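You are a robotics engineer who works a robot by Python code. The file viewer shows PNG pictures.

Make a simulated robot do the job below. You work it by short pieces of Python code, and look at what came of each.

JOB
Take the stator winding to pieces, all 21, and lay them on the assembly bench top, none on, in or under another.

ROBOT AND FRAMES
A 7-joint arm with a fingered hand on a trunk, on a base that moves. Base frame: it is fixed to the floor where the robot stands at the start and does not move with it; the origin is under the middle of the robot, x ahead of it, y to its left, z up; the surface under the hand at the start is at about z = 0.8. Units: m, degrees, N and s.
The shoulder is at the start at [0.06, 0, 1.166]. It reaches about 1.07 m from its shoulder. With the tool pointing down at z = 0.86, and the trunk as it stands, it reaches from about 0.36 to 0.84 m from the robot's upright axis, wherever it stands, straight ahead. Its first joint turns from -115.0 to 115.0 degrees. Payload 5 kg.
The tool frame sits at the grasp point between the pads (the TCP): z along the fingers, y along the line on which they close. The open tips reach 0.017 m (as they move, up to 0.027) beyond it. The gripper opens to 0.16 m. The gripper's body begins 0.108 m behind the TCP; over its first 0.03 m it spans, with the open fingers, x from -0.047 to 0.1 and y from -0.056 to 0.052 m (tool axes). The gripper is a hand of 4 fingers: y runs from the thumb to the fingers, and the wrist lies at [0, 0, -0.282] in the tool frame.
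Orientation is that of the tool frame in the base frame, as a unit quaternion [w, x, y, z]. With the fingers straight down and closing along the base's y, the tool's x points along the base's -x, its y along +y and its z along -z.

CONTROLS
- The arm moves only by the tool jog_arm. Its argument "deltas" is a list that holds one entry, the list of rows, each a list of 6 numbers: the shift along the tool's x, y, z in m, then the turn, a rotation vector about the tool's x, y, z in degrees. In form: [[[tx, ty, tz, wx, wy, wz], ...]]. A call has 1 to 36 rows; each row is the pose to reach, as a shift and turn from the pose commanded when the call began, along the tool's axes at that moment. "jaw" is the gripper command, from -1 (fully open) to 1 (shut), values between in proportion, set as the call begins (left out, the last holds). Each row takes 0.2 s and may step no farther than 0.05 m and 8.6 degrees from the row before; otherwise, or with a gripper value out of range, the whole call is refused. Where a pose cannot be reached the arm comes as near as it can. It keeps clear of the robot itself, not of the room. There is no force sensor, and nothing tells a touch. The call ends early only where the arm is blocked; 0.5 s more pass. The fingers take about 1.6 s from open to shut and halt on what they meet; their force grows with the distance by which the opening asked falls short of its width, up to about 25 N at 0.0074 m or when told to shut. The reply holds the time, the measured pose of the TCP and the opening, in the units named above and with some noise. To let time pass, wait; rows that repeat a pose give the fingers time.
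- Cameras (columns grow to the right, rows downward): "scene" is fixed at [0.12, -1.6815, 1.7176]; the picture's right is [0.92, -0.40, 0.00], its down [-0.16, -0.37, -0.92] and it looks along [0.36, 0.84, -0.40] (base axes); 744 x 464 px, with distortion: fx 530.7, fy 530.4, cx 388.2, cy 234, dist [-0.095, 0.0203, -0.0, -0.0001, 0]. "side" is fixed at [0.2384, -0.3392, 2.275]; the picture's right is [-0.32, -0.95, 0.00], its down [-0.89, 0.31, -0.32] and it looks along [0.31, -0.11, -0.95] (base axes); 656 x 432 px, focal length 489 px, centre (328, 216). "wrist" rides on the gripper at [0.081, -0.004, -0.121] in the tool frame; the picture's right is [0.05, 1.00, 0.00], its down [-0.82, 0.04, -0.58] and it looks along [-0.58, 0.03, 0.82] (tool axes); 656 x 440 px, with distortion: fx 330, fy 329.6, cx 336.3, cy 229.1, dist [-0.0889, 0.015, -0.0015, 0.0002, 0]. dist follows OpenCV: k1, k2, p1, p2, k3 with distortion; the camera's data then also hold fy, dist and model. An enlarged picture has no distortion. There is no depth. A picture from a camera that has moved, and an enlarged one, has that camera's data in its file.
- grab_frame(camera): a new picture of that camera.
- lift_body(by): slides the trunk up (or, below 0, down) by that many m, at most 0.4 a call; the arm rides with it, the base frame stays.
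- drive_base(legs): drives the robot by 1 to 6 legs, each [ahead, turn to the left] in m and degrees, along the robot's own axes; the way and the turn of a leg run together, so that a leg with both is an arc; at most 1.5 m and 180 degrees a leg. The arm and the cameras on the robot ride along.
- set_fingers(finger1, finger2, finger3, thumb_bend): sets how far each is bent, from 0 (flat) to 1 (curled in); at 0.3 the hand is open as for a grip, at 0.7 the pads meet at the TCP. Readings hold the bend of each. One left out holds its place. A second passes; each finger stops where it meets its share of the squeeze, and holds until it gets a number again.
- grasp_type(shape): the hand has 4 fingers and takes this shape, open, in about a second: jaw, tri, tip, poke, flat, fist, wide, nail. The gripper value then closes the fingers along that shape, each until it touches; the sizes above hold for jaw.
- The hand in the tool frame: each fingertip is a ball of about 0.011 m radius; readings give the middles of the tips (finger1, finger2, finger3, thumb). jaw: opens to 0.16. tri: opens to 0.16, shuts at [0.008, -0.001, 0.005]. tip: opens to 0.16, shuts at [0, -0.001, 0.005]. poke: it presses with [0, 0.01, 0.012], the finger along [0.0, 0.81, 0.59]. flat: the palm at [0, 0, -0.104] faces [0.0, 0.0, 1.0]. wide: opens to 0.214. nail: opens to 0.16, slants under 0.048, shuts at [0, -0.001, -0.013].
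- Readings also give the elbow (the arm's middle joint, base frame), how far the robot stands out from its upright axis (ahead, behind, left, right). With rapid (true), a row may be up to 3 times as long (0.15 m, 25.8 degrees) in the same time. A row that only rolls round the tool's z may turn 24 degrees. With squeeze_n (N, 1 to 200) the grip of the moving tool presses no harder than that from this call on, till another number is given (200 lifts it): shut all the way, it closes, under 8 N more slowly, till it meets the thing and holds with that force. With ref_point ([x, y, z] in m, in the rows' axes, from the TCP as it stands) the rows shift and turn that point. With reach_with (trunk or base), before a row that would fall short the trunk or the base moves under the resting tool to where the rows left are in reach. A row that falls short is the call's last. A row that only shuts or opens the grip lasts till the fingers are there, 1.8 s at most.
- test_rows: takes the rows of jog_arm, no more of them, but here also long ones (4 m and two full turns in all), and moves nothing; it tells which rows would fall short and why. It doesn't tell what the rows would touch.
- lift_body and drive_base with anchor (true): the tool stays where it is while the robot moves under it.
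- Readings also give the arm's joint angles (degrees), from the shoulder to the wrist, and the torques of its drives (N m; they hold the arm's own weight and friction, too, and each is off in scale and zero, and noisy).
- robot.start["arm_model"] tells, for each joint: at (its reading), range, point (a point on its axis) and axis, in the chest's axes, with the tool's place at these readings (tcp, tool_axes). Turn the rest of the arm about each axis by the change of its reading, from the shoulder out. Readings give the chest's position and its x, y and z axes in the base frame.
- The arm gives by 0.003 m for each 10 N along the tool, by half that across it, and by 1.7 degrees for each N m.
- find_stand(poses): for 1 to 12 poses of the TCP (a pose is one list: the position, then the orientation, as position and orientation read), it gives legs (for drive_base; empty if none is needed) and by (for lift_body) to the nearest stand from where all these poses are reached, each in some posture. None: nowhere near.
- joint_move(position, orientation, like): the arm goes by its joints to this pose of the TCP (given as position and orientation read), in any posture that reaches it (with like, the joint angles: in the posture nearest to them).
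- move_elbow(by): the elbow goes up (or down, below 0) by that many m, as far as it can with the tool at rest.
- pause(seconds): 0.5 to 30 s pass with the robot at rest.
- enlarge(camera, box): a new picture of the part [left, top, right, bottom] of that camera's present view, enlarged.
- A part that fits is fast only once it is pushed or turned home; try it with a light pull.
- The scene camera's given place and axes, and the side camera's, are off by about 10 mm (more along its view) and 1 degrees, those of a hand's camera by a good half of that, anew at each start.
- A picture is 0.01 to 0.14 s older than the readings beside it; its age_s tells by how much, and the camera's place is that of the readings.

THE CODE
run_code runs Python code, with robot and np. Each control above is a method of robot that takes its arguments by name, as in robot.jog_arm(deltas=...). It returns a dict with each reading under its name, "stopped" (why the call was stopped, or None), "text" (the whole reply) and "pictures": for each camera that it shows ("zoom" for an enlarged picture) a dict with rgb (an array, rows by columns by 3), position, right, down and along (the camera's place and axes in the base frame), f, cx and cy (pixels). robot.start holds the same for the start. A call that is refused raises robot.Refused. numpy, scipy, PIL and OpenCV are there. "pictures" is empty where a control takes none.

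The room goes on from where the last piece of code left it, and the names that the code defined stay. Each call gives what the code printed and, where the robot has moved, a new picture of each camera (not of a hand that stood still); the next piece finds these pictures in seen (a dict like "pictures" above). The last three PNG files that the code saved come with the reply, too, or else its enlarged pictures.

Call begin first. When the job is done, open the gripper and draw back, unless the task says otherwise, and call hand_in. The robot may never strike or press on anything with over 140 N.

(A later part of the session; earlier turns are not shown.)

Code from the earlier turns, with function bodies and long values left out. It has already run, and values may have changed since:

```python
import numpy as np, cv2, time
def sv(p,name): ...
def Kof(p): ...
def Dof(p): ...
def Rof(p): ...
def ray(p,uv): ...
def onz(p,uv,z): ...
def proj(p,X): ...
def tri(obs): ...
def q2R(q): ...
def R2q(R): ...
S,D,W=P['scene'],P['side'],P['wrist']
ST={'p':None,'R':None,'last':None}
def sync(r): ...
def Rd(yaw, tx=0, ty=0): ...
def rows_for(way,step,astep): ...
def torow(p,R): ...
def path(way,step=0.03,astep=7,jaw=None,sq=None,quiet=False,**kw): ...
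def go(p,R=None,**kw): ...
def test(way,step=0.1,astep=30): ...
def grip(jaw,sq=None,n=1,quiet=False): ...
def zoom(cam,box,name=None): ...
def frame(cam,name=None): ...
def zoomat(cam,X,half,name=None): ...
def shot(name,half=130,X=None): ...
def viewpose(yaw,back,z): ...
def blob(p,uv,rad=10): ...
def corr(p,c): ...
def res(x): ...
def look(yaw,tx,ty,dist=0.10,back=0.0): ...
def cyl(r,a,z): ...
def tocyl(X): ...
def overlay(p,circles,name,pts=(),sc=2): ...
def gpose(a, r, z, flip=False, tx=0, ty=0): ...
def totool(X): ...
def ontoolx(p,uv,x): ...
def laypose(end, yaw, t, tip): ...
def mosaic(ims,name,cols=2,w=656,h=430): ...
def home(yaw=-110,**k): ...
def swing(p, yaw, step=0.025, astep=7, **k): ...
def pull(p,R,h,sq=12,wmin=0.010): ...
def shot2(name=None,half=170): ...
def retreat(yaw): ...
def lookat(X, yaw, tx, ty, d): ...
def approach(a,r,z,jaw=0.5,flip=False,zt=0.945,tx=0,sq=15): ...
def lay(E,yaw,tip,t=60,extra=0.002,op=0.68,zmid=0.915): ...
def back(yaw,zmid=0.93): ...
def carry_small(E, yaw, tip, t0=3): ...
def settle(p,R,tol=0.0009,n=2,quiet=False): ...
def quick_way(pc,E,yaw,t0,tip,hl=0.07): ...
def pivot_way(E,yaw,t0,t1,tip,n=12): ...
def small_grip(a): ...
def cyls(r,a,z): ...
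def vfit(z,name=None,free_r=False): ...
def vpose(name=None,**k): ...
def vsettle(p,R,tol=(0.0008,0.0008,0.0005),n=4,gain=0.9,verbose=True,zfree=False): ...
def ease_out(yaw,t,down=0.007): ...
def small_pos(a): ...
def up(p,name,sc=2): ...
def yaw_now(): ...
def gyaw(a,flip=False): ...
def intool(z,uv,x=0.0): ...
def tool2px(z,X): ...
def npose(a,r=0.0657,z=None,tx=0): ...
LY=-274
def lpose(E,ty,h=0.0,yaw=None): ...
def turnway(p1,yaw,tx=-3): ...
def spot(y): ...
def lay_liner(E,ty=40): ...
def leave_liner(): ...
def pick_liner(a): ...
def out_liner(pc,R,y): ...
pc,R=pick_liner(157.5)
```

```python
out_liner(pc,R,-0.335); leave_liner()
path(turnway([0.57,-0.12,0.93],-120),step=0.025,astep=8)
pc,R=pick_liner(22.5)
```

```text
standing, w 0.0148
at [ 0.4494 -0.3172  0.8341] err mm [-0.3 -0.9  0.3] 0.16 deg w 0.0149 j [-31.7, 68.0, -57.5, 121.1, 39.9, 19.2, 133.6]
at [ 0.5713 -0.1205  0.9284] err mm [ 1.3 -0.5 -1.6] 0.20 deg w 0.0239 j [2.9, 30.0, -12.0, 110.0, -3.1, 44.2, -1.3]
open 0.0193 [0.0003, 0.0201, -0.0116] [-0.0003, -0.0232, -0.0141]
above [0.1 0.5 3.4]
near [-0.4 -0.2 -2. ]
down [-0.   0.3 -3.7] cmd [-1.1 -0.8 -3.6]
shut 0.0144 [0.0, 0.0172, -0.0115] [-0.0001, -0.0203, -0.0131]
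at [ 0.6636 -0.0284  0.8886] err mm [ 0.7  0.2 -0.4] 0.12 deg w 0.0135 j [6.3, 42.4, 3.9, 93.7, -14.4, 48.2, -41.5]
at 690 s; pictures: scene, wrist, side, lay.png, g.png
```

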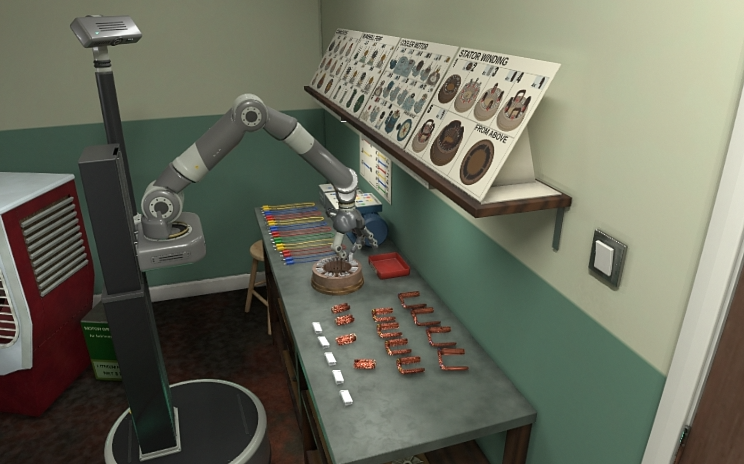

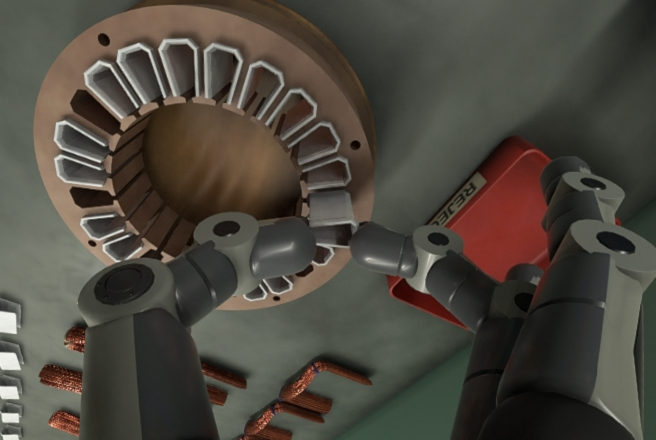

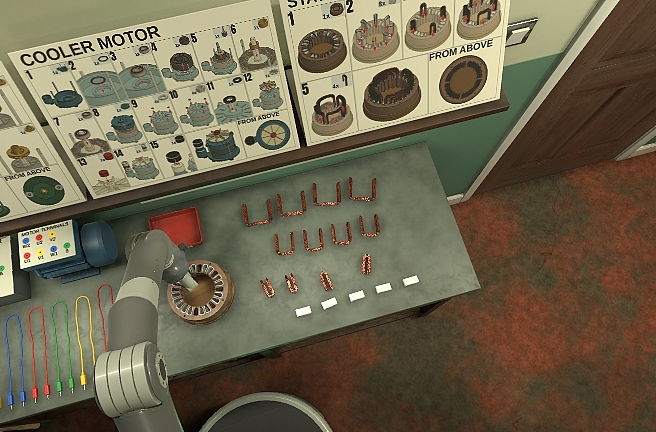

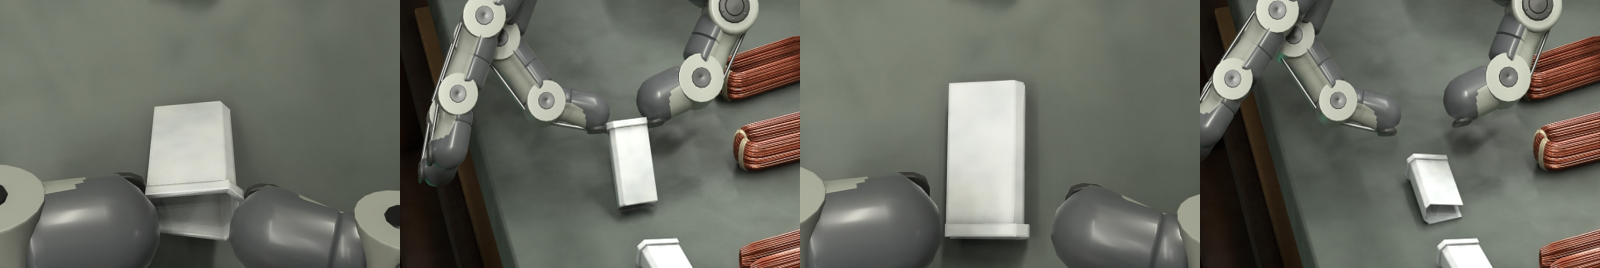

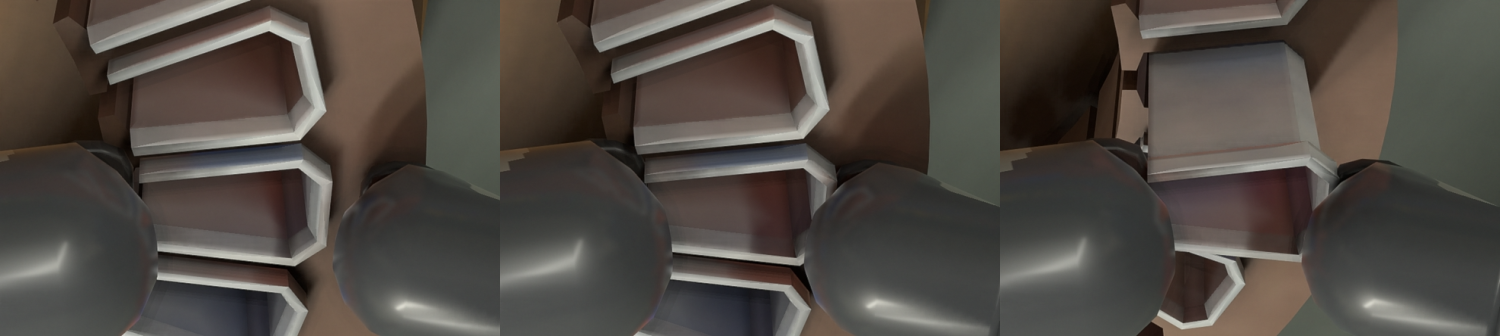

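```python
out_liner(pc,R,-0.255); leave_liner()
path(turnway([0.57,-0.10,0.93],-100),step=0.025,astep=8)
pc,R=pick_liner(67.5)
```

```text
standing, w 0.0134
at [ 0.4556 -0.2362  0.8346] err mm [1.4 0.1 0.8] 0.24 deg w 0.0143 j [-45.7, 72.0, -61.0, 123.1, 40.1, 29.0, 137.8]
at [ 0.57   -0.1     0.9301] err mm [0.  0.  0.1] 0.36 deg w 0.0236 j [2.9, 29.0, -9.9, 111.1, -3.0, 43.5, -19.1]
open 0.0197 [0.0, 0.0212, -0.0126] [-0.0004, -0.0234, -0.0141]
above [0.7 0.3 3.1]
near [ 0.3 -0.5 -2.2]
down [-0.5  0.  -3.9] cmd [-0.8 -1.  -2.9]
shut 0.0142 [0.0002, 0.0174, -0.011] [-0.0002, -0.0207, -0.014]
at [0.6242 0.0068 0.8907] err mm [-0.1  2.   0.9] 0.26 deg w 0.0137 j [10.2, 39.3, 12.1, 100.5, -19.4, 46.6, -79.1]
at 728 s; pictures: scene, wrist, side, lay.png, g.png
```

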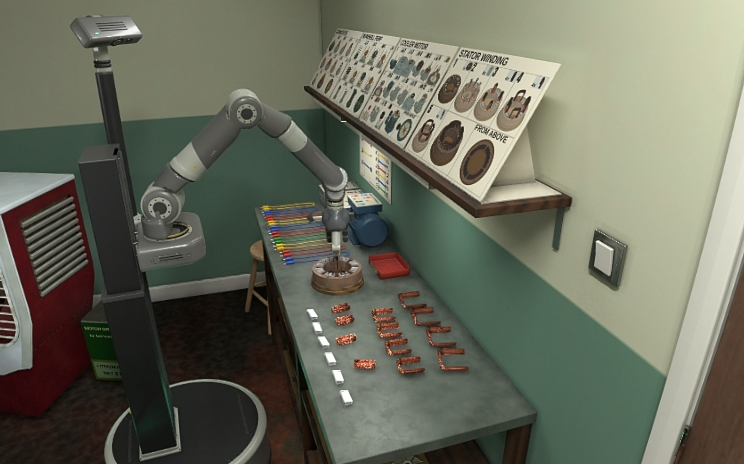

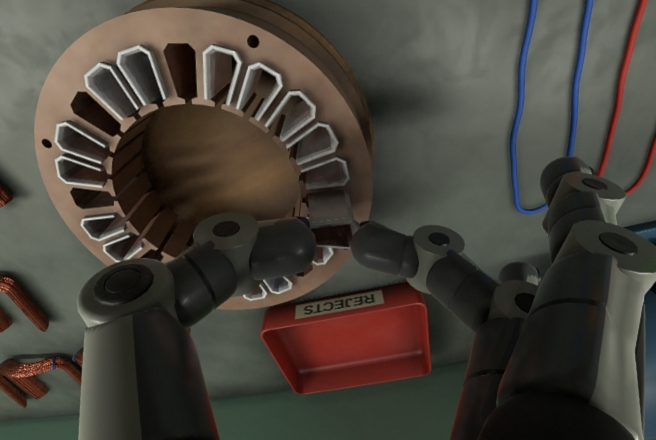

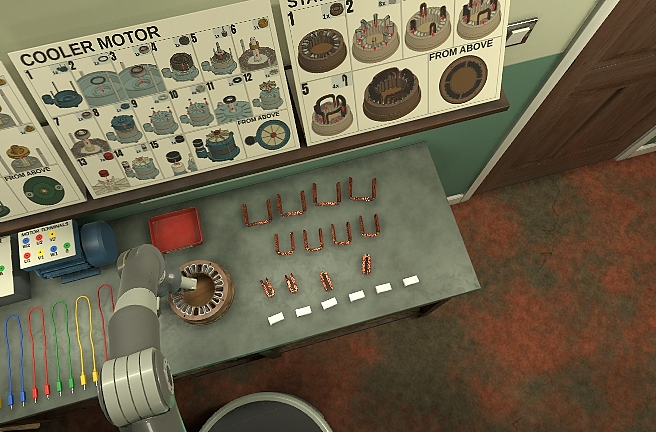

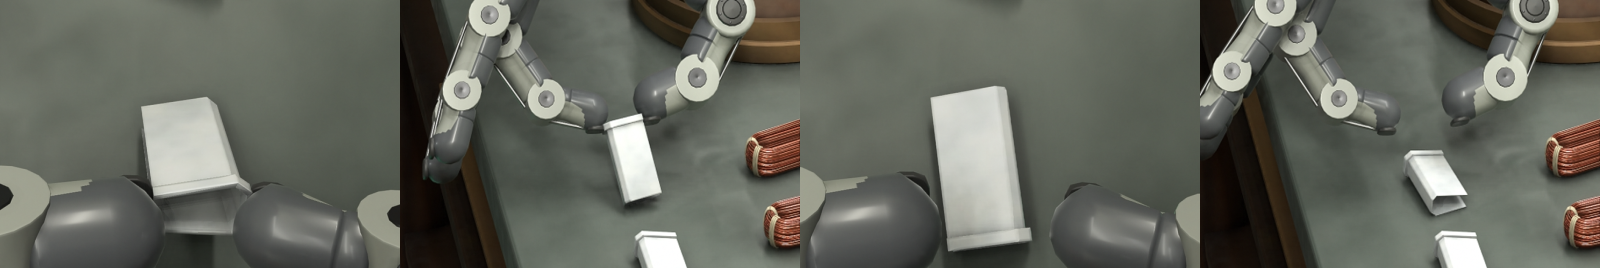

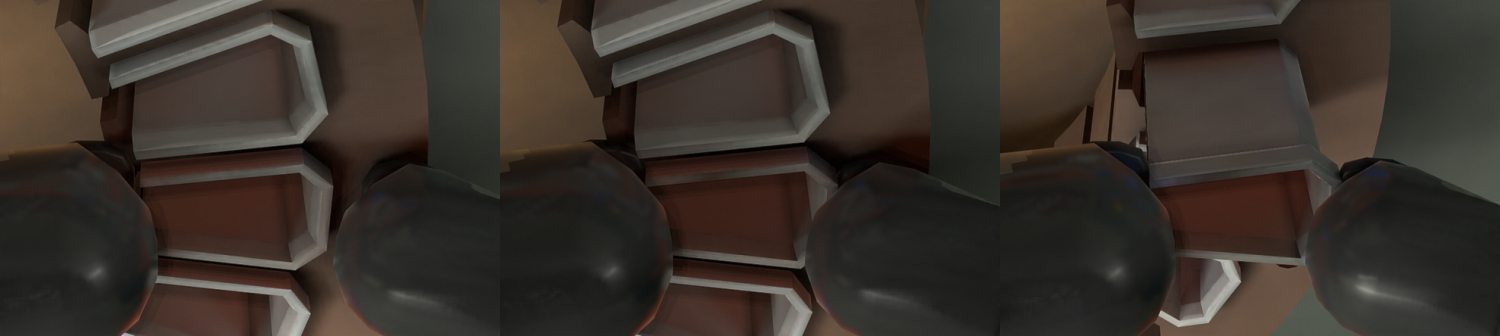

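```python
r=go(pc+[0,0,0.068],R,step=0.005,quiet=True); assert r['width']>0.009
r=path(turnway([0.47,-0.17,0.93],LY),step=0.022,astep=8,quiet=True); assert r['width']>0.009
lay_liner((0.442,-0.174),ty=27)
leave_liner()
path(turnway([0.55,-0.08,0.93],-90),step=0.025,astep=8)
pc,R=pick_liner(112.5)
```

```text
standing, w 0.0137
at [ 0.4397 -0.163   0.8376] err mm [-1.9 -0.3  0.4] 0.39 deg w 0.0143 j [-46.5, 59.1, -58.6, 127.9, 41.0, 32.5, 132.0]
at [ 0.5492 -0.0819  0.9308] err mm [-0.8 -1.9  0.8] 0.34 deg w 0.0245 j [0.5, 26.7, -10.6, 115.2, -2.1, 41.8, -27.7]
open 0.0194 [0.001, 0.0203, -0.012] [0.0012, -0.0219, -0.014]
above [0.5 0.1 4. ]
near [-0.1 -0.4 -3.4]
down [-0.1 -0.3 -4.1] cmd [ 0.4 -0.4 -3.2]
shut 0.0144 [0.0005, 0.0165, -0.0117] [-0.0001, -0.0212, -0.0139]
at [0.5747 0.0002 0.8885] err mm [ 0.4 -1.4 -0.9] 0.24 deg w 0.0132 j [16.8, 36.3, 19.1, 108.4, -25.6, 45.2, -118.8]
at 766 s; pictures: scene, wrist, side, lay.png, g.png
```

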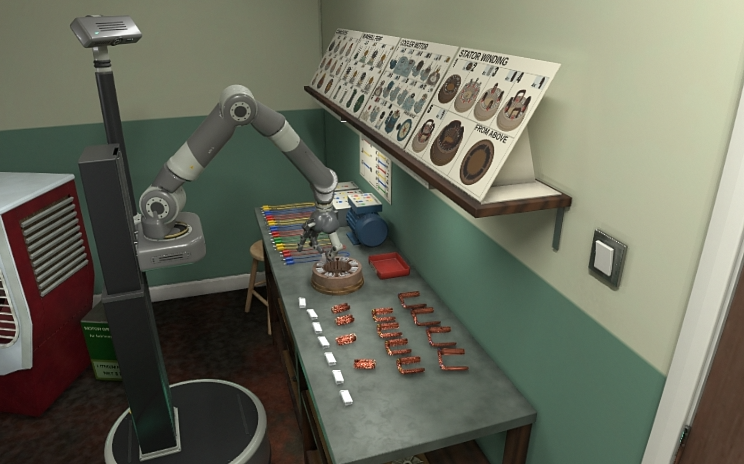

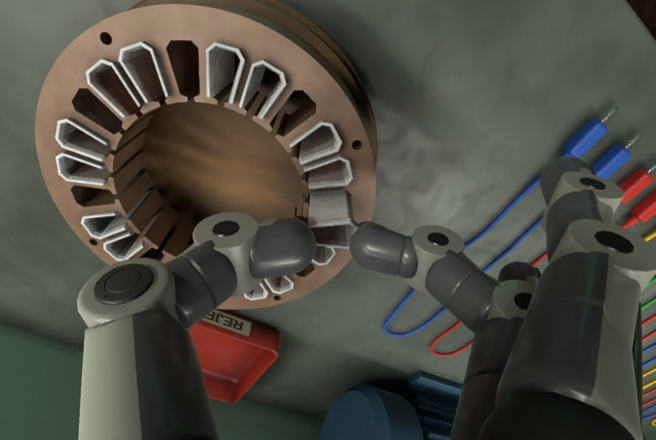

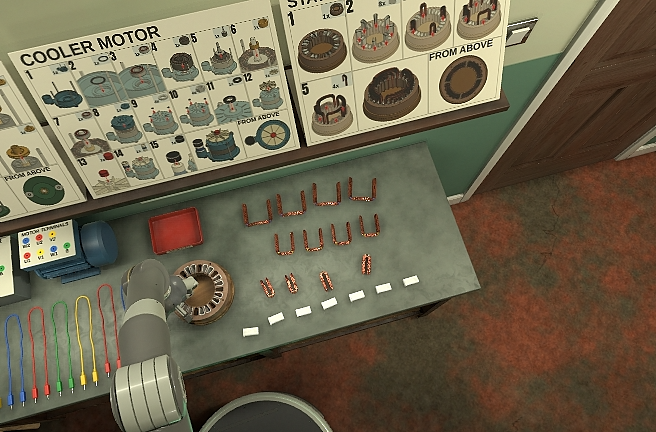

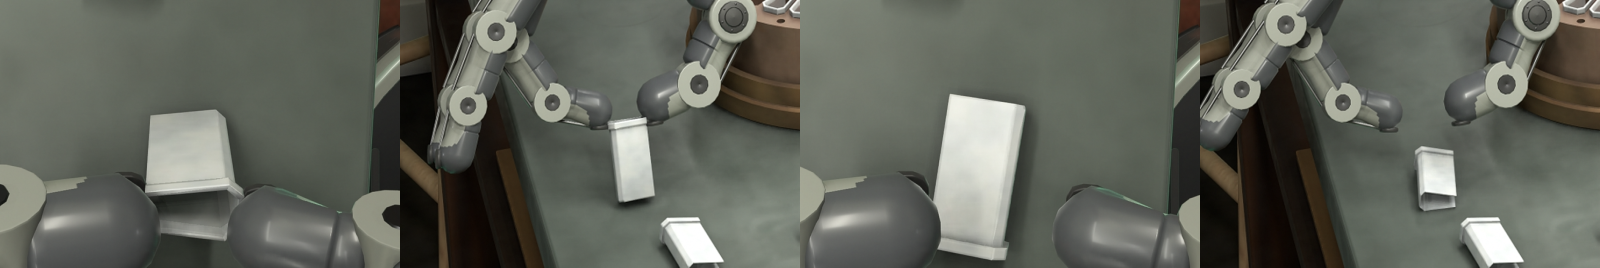

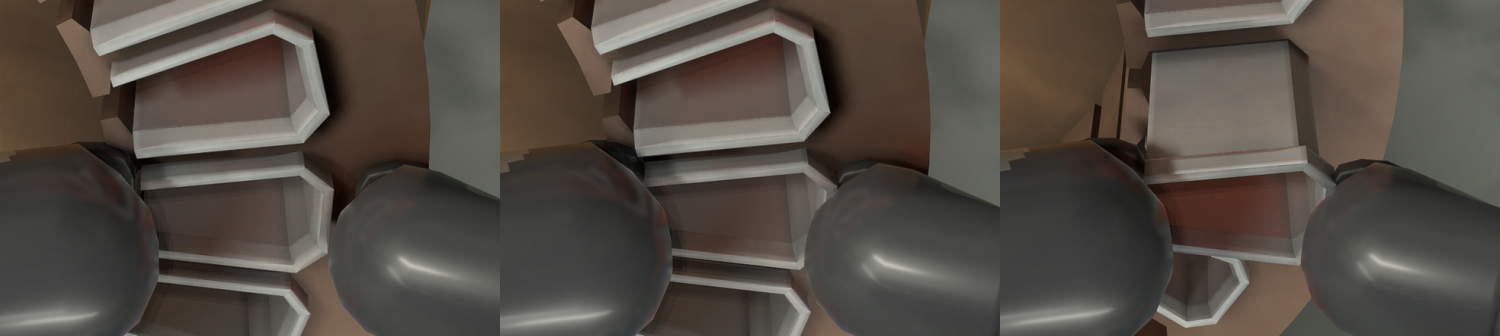

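```python
r=go(pc+[0,0,0.068],R,step=0.005,quiet=True); assert r['width']>0.009
LY=58; E=(0.455,0.035)
r=path(turnway([0.465,0.03,0.93],LY),step=0.015,astep=6); assert r['width']>0.009
t=test([lpose(E,0,0.04),lpose(E,0,0),lpose(E,28,0)])
if 'every row' in t['text']: lay_liner(E,ty=28)
```

```text
at [0.4656 0.0286 0.9283] err mm [ 0.6 -1.4 -1.7] 0.37 deg w 0.0132 j [23.2, 22.2, 28.9, 126.6, -25.6, 43.2, -143.3]
every row is in reach
fingertips at the last pose, as now bent (base frame): [[0.361, 0.077, 0.853], [0.449, 0.059, 0.846], [0.389, 0.122, 0.825], [0.482, 0.039, 0.846]]
standing, w 0.0133
at [0.4612 0.0467 0.8362] err mm [ 0.9  1.1 -0.8] 0.21 deg w 0.0144 j [-8.1, 44.0, 11.0, 110.0, -45.8, 64.0, -125.3]
at 776 s; pictures: scene, wrist, side, lay.png
```

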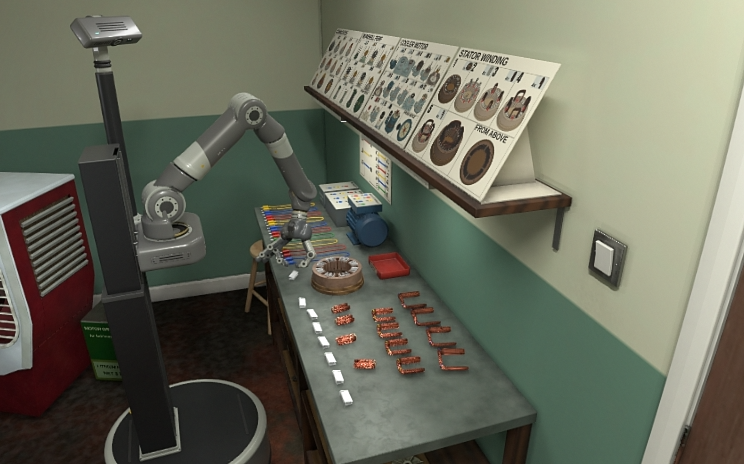

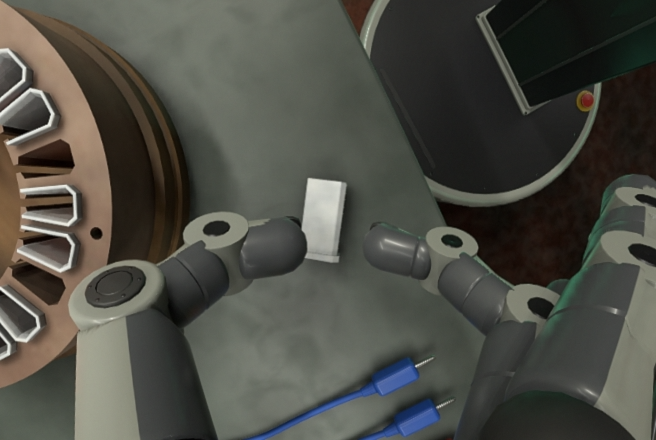

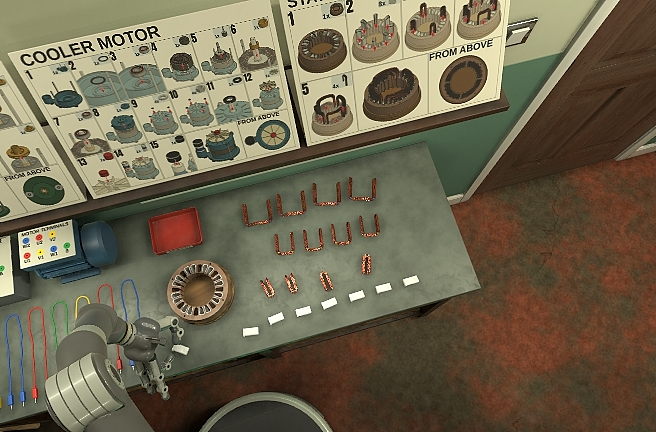

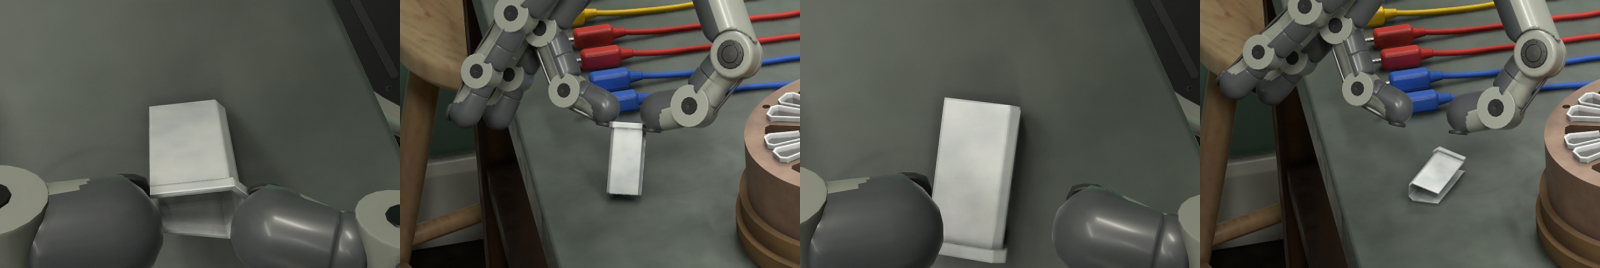

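```python
p0=ST['p'].copy()
path([(p0+[0,0,0.025],ST['R'],0.006),(p0+[0,0,0.07],Rd(55,-3,18),0.02),(np.array([0.48,0.06,1.0]),Rd(30),0.03),(np.array([0.5306,0.1241,1.106]),Rd(0),0.03)],astep=6)
robot.grasp_type(shape='jaw'); r=grip(-1,sq=200); r=robot.pause(seconds=3)
up(zoom('side',[150,160,440,360]),'a.png'); up(zoom('scene',[270,235,490,415]),'b.png')
s1=frame('scene'); d1=frame('side')
def diff(a,b):
    a=cv2.GaussianBlur(np.asarray(a['rgb']).astype(np.float32),(3,3),0); b=cv2.GaussianBlur(np.asarray(b['rgb']).astype(np.float32),(3,3),0)
    return np.clip(abs(a-b*a.mean()/b.mean())*3,0,255).astype(np.uint8)
mosaic([diff(S,s1),diff(D,d1)],'c.png',w=744,h=464)
```

```text
at [0.5311 0.1237 1.1061] err mm [ 0.5 -0.4  0.1] 0.26 deg w 0.0242 j [-0.6, 12.4, 16.2, 105.6, -24.7, 73.5, -92.1]
grip w 0.1593 bend [0.3, 0.3, 0.3, 0.3] tips [[0.0296, 0.091, 0.0053], [0.0002, 0.0896, 0.0072], [-0.0303, 0.0906, 0.0059], [0.0007, -0.0924, 0.0044]] pos [0.5311, 0.1233, 1.1059] None
at 785 s; pictures: scene, wrist, side, a.png, b.png, c.png
```

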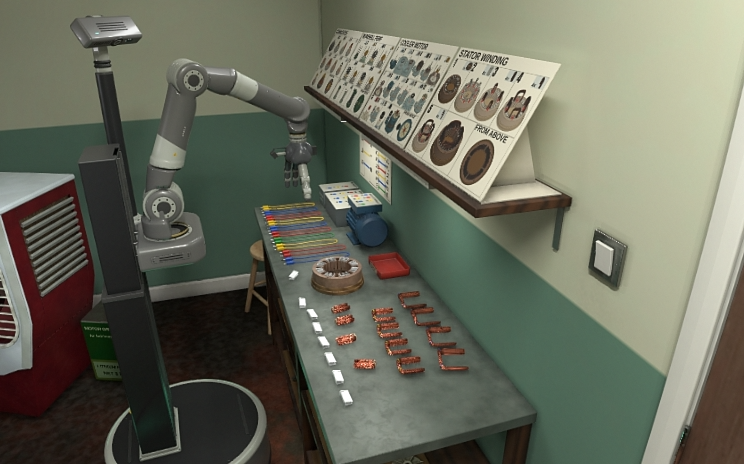

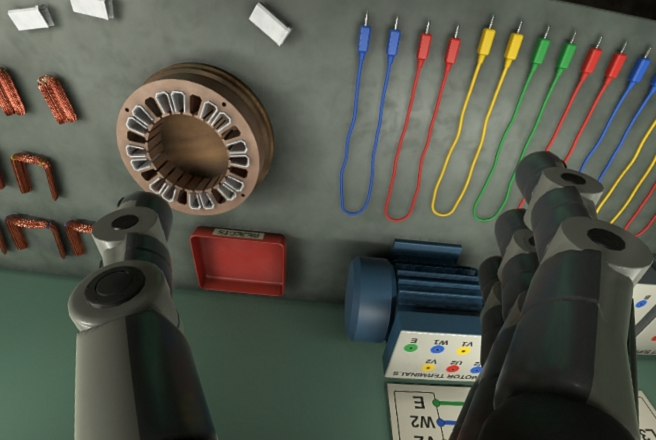

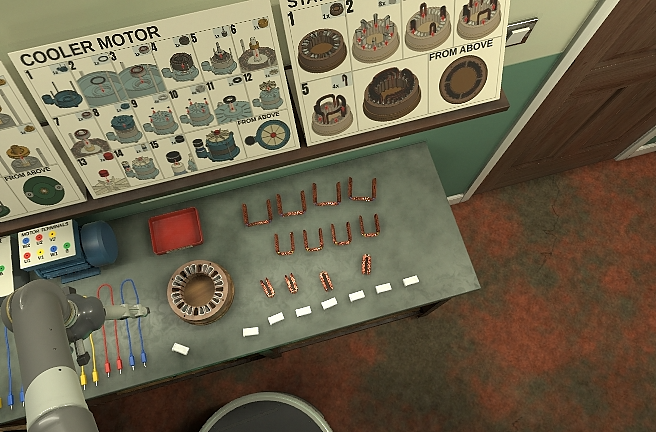

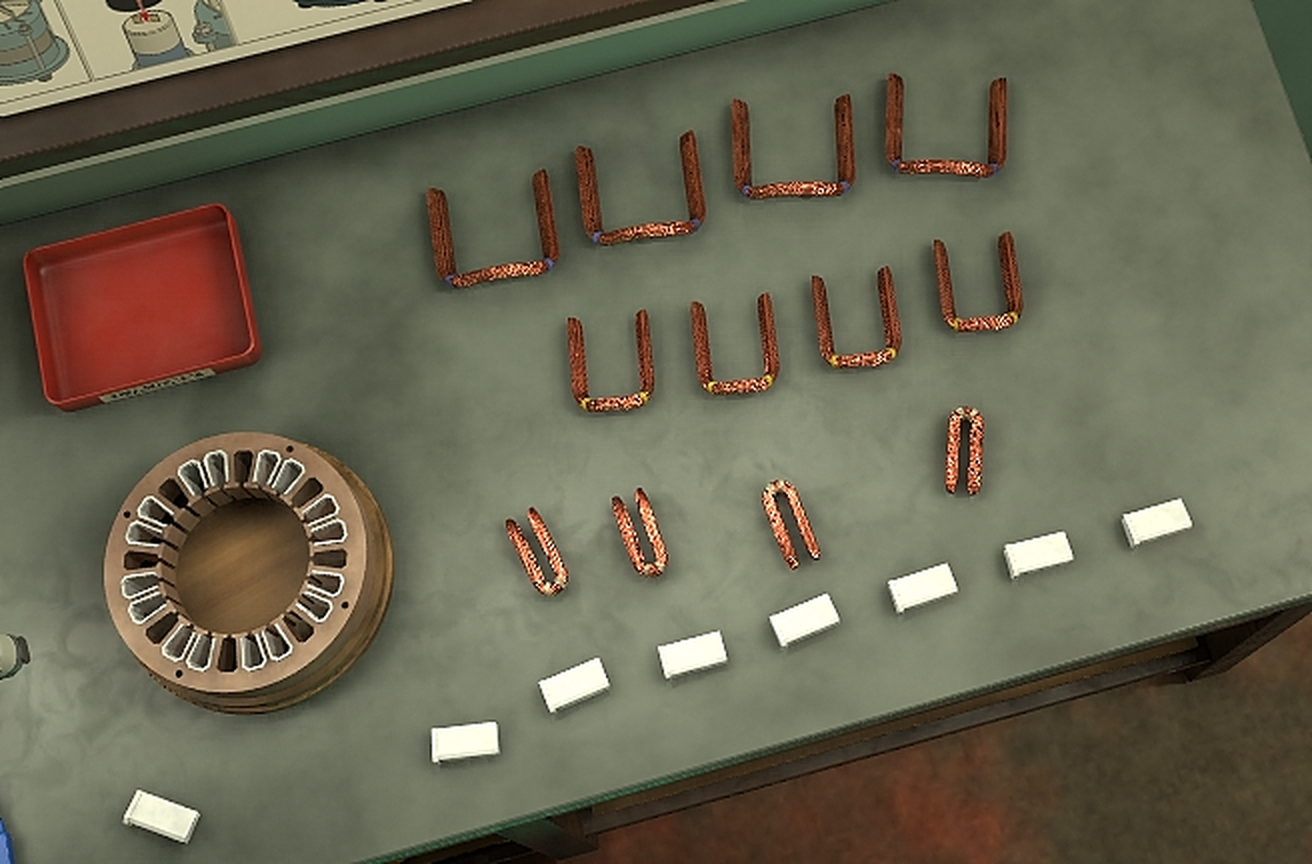

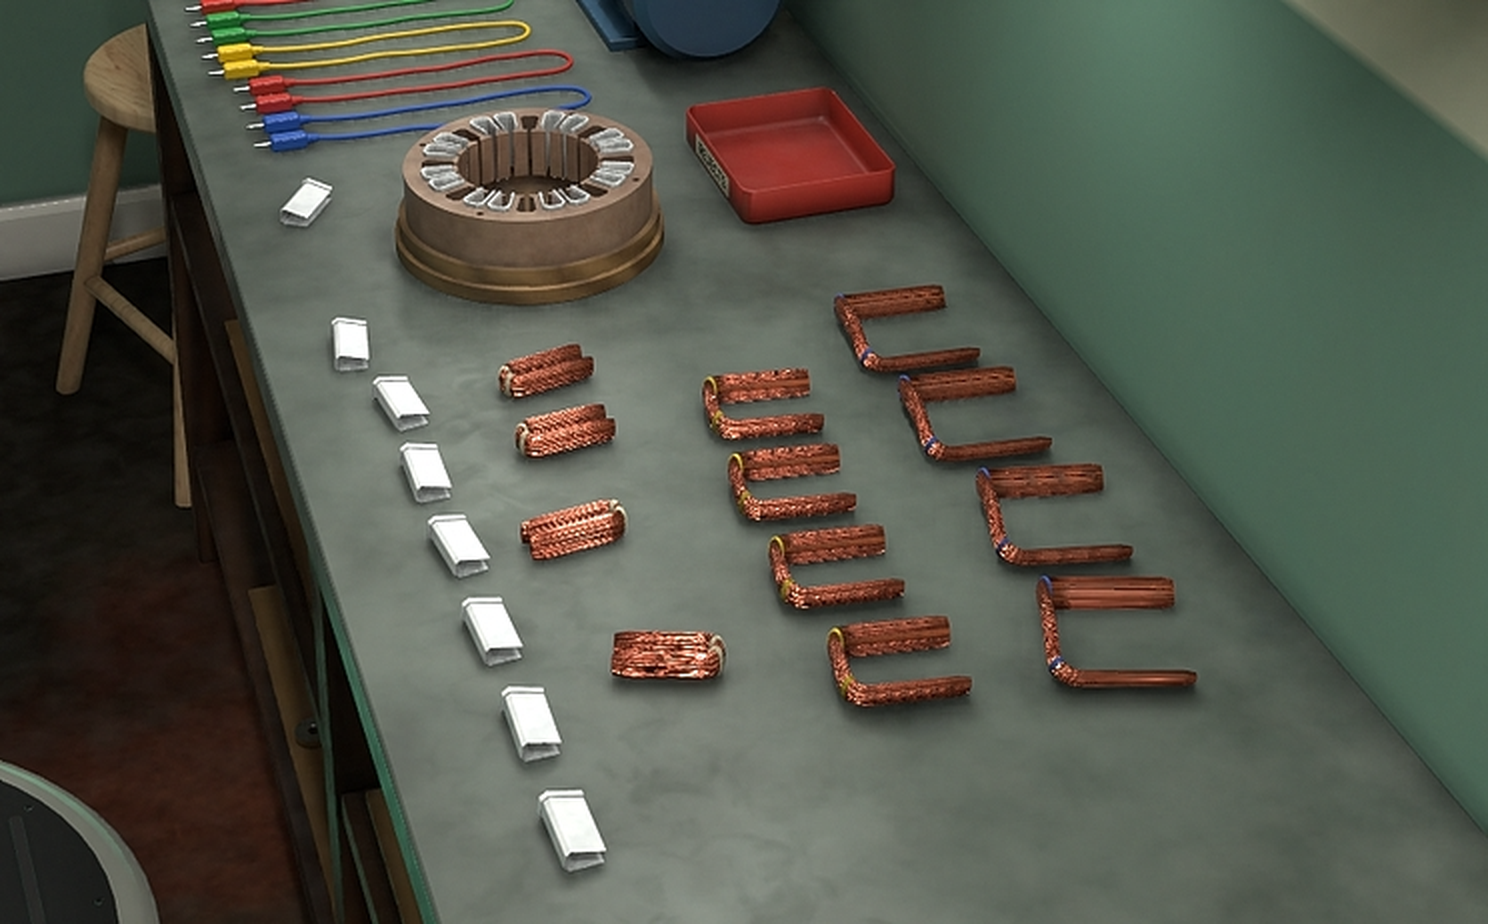

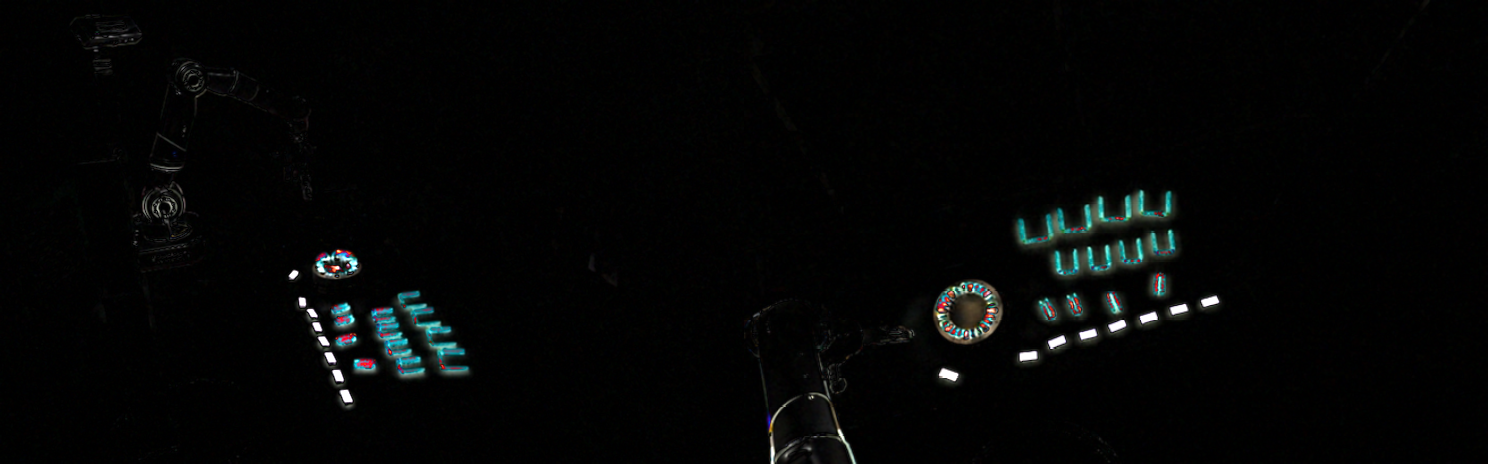

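Request:
hand_in()

```text
Handed in.
```

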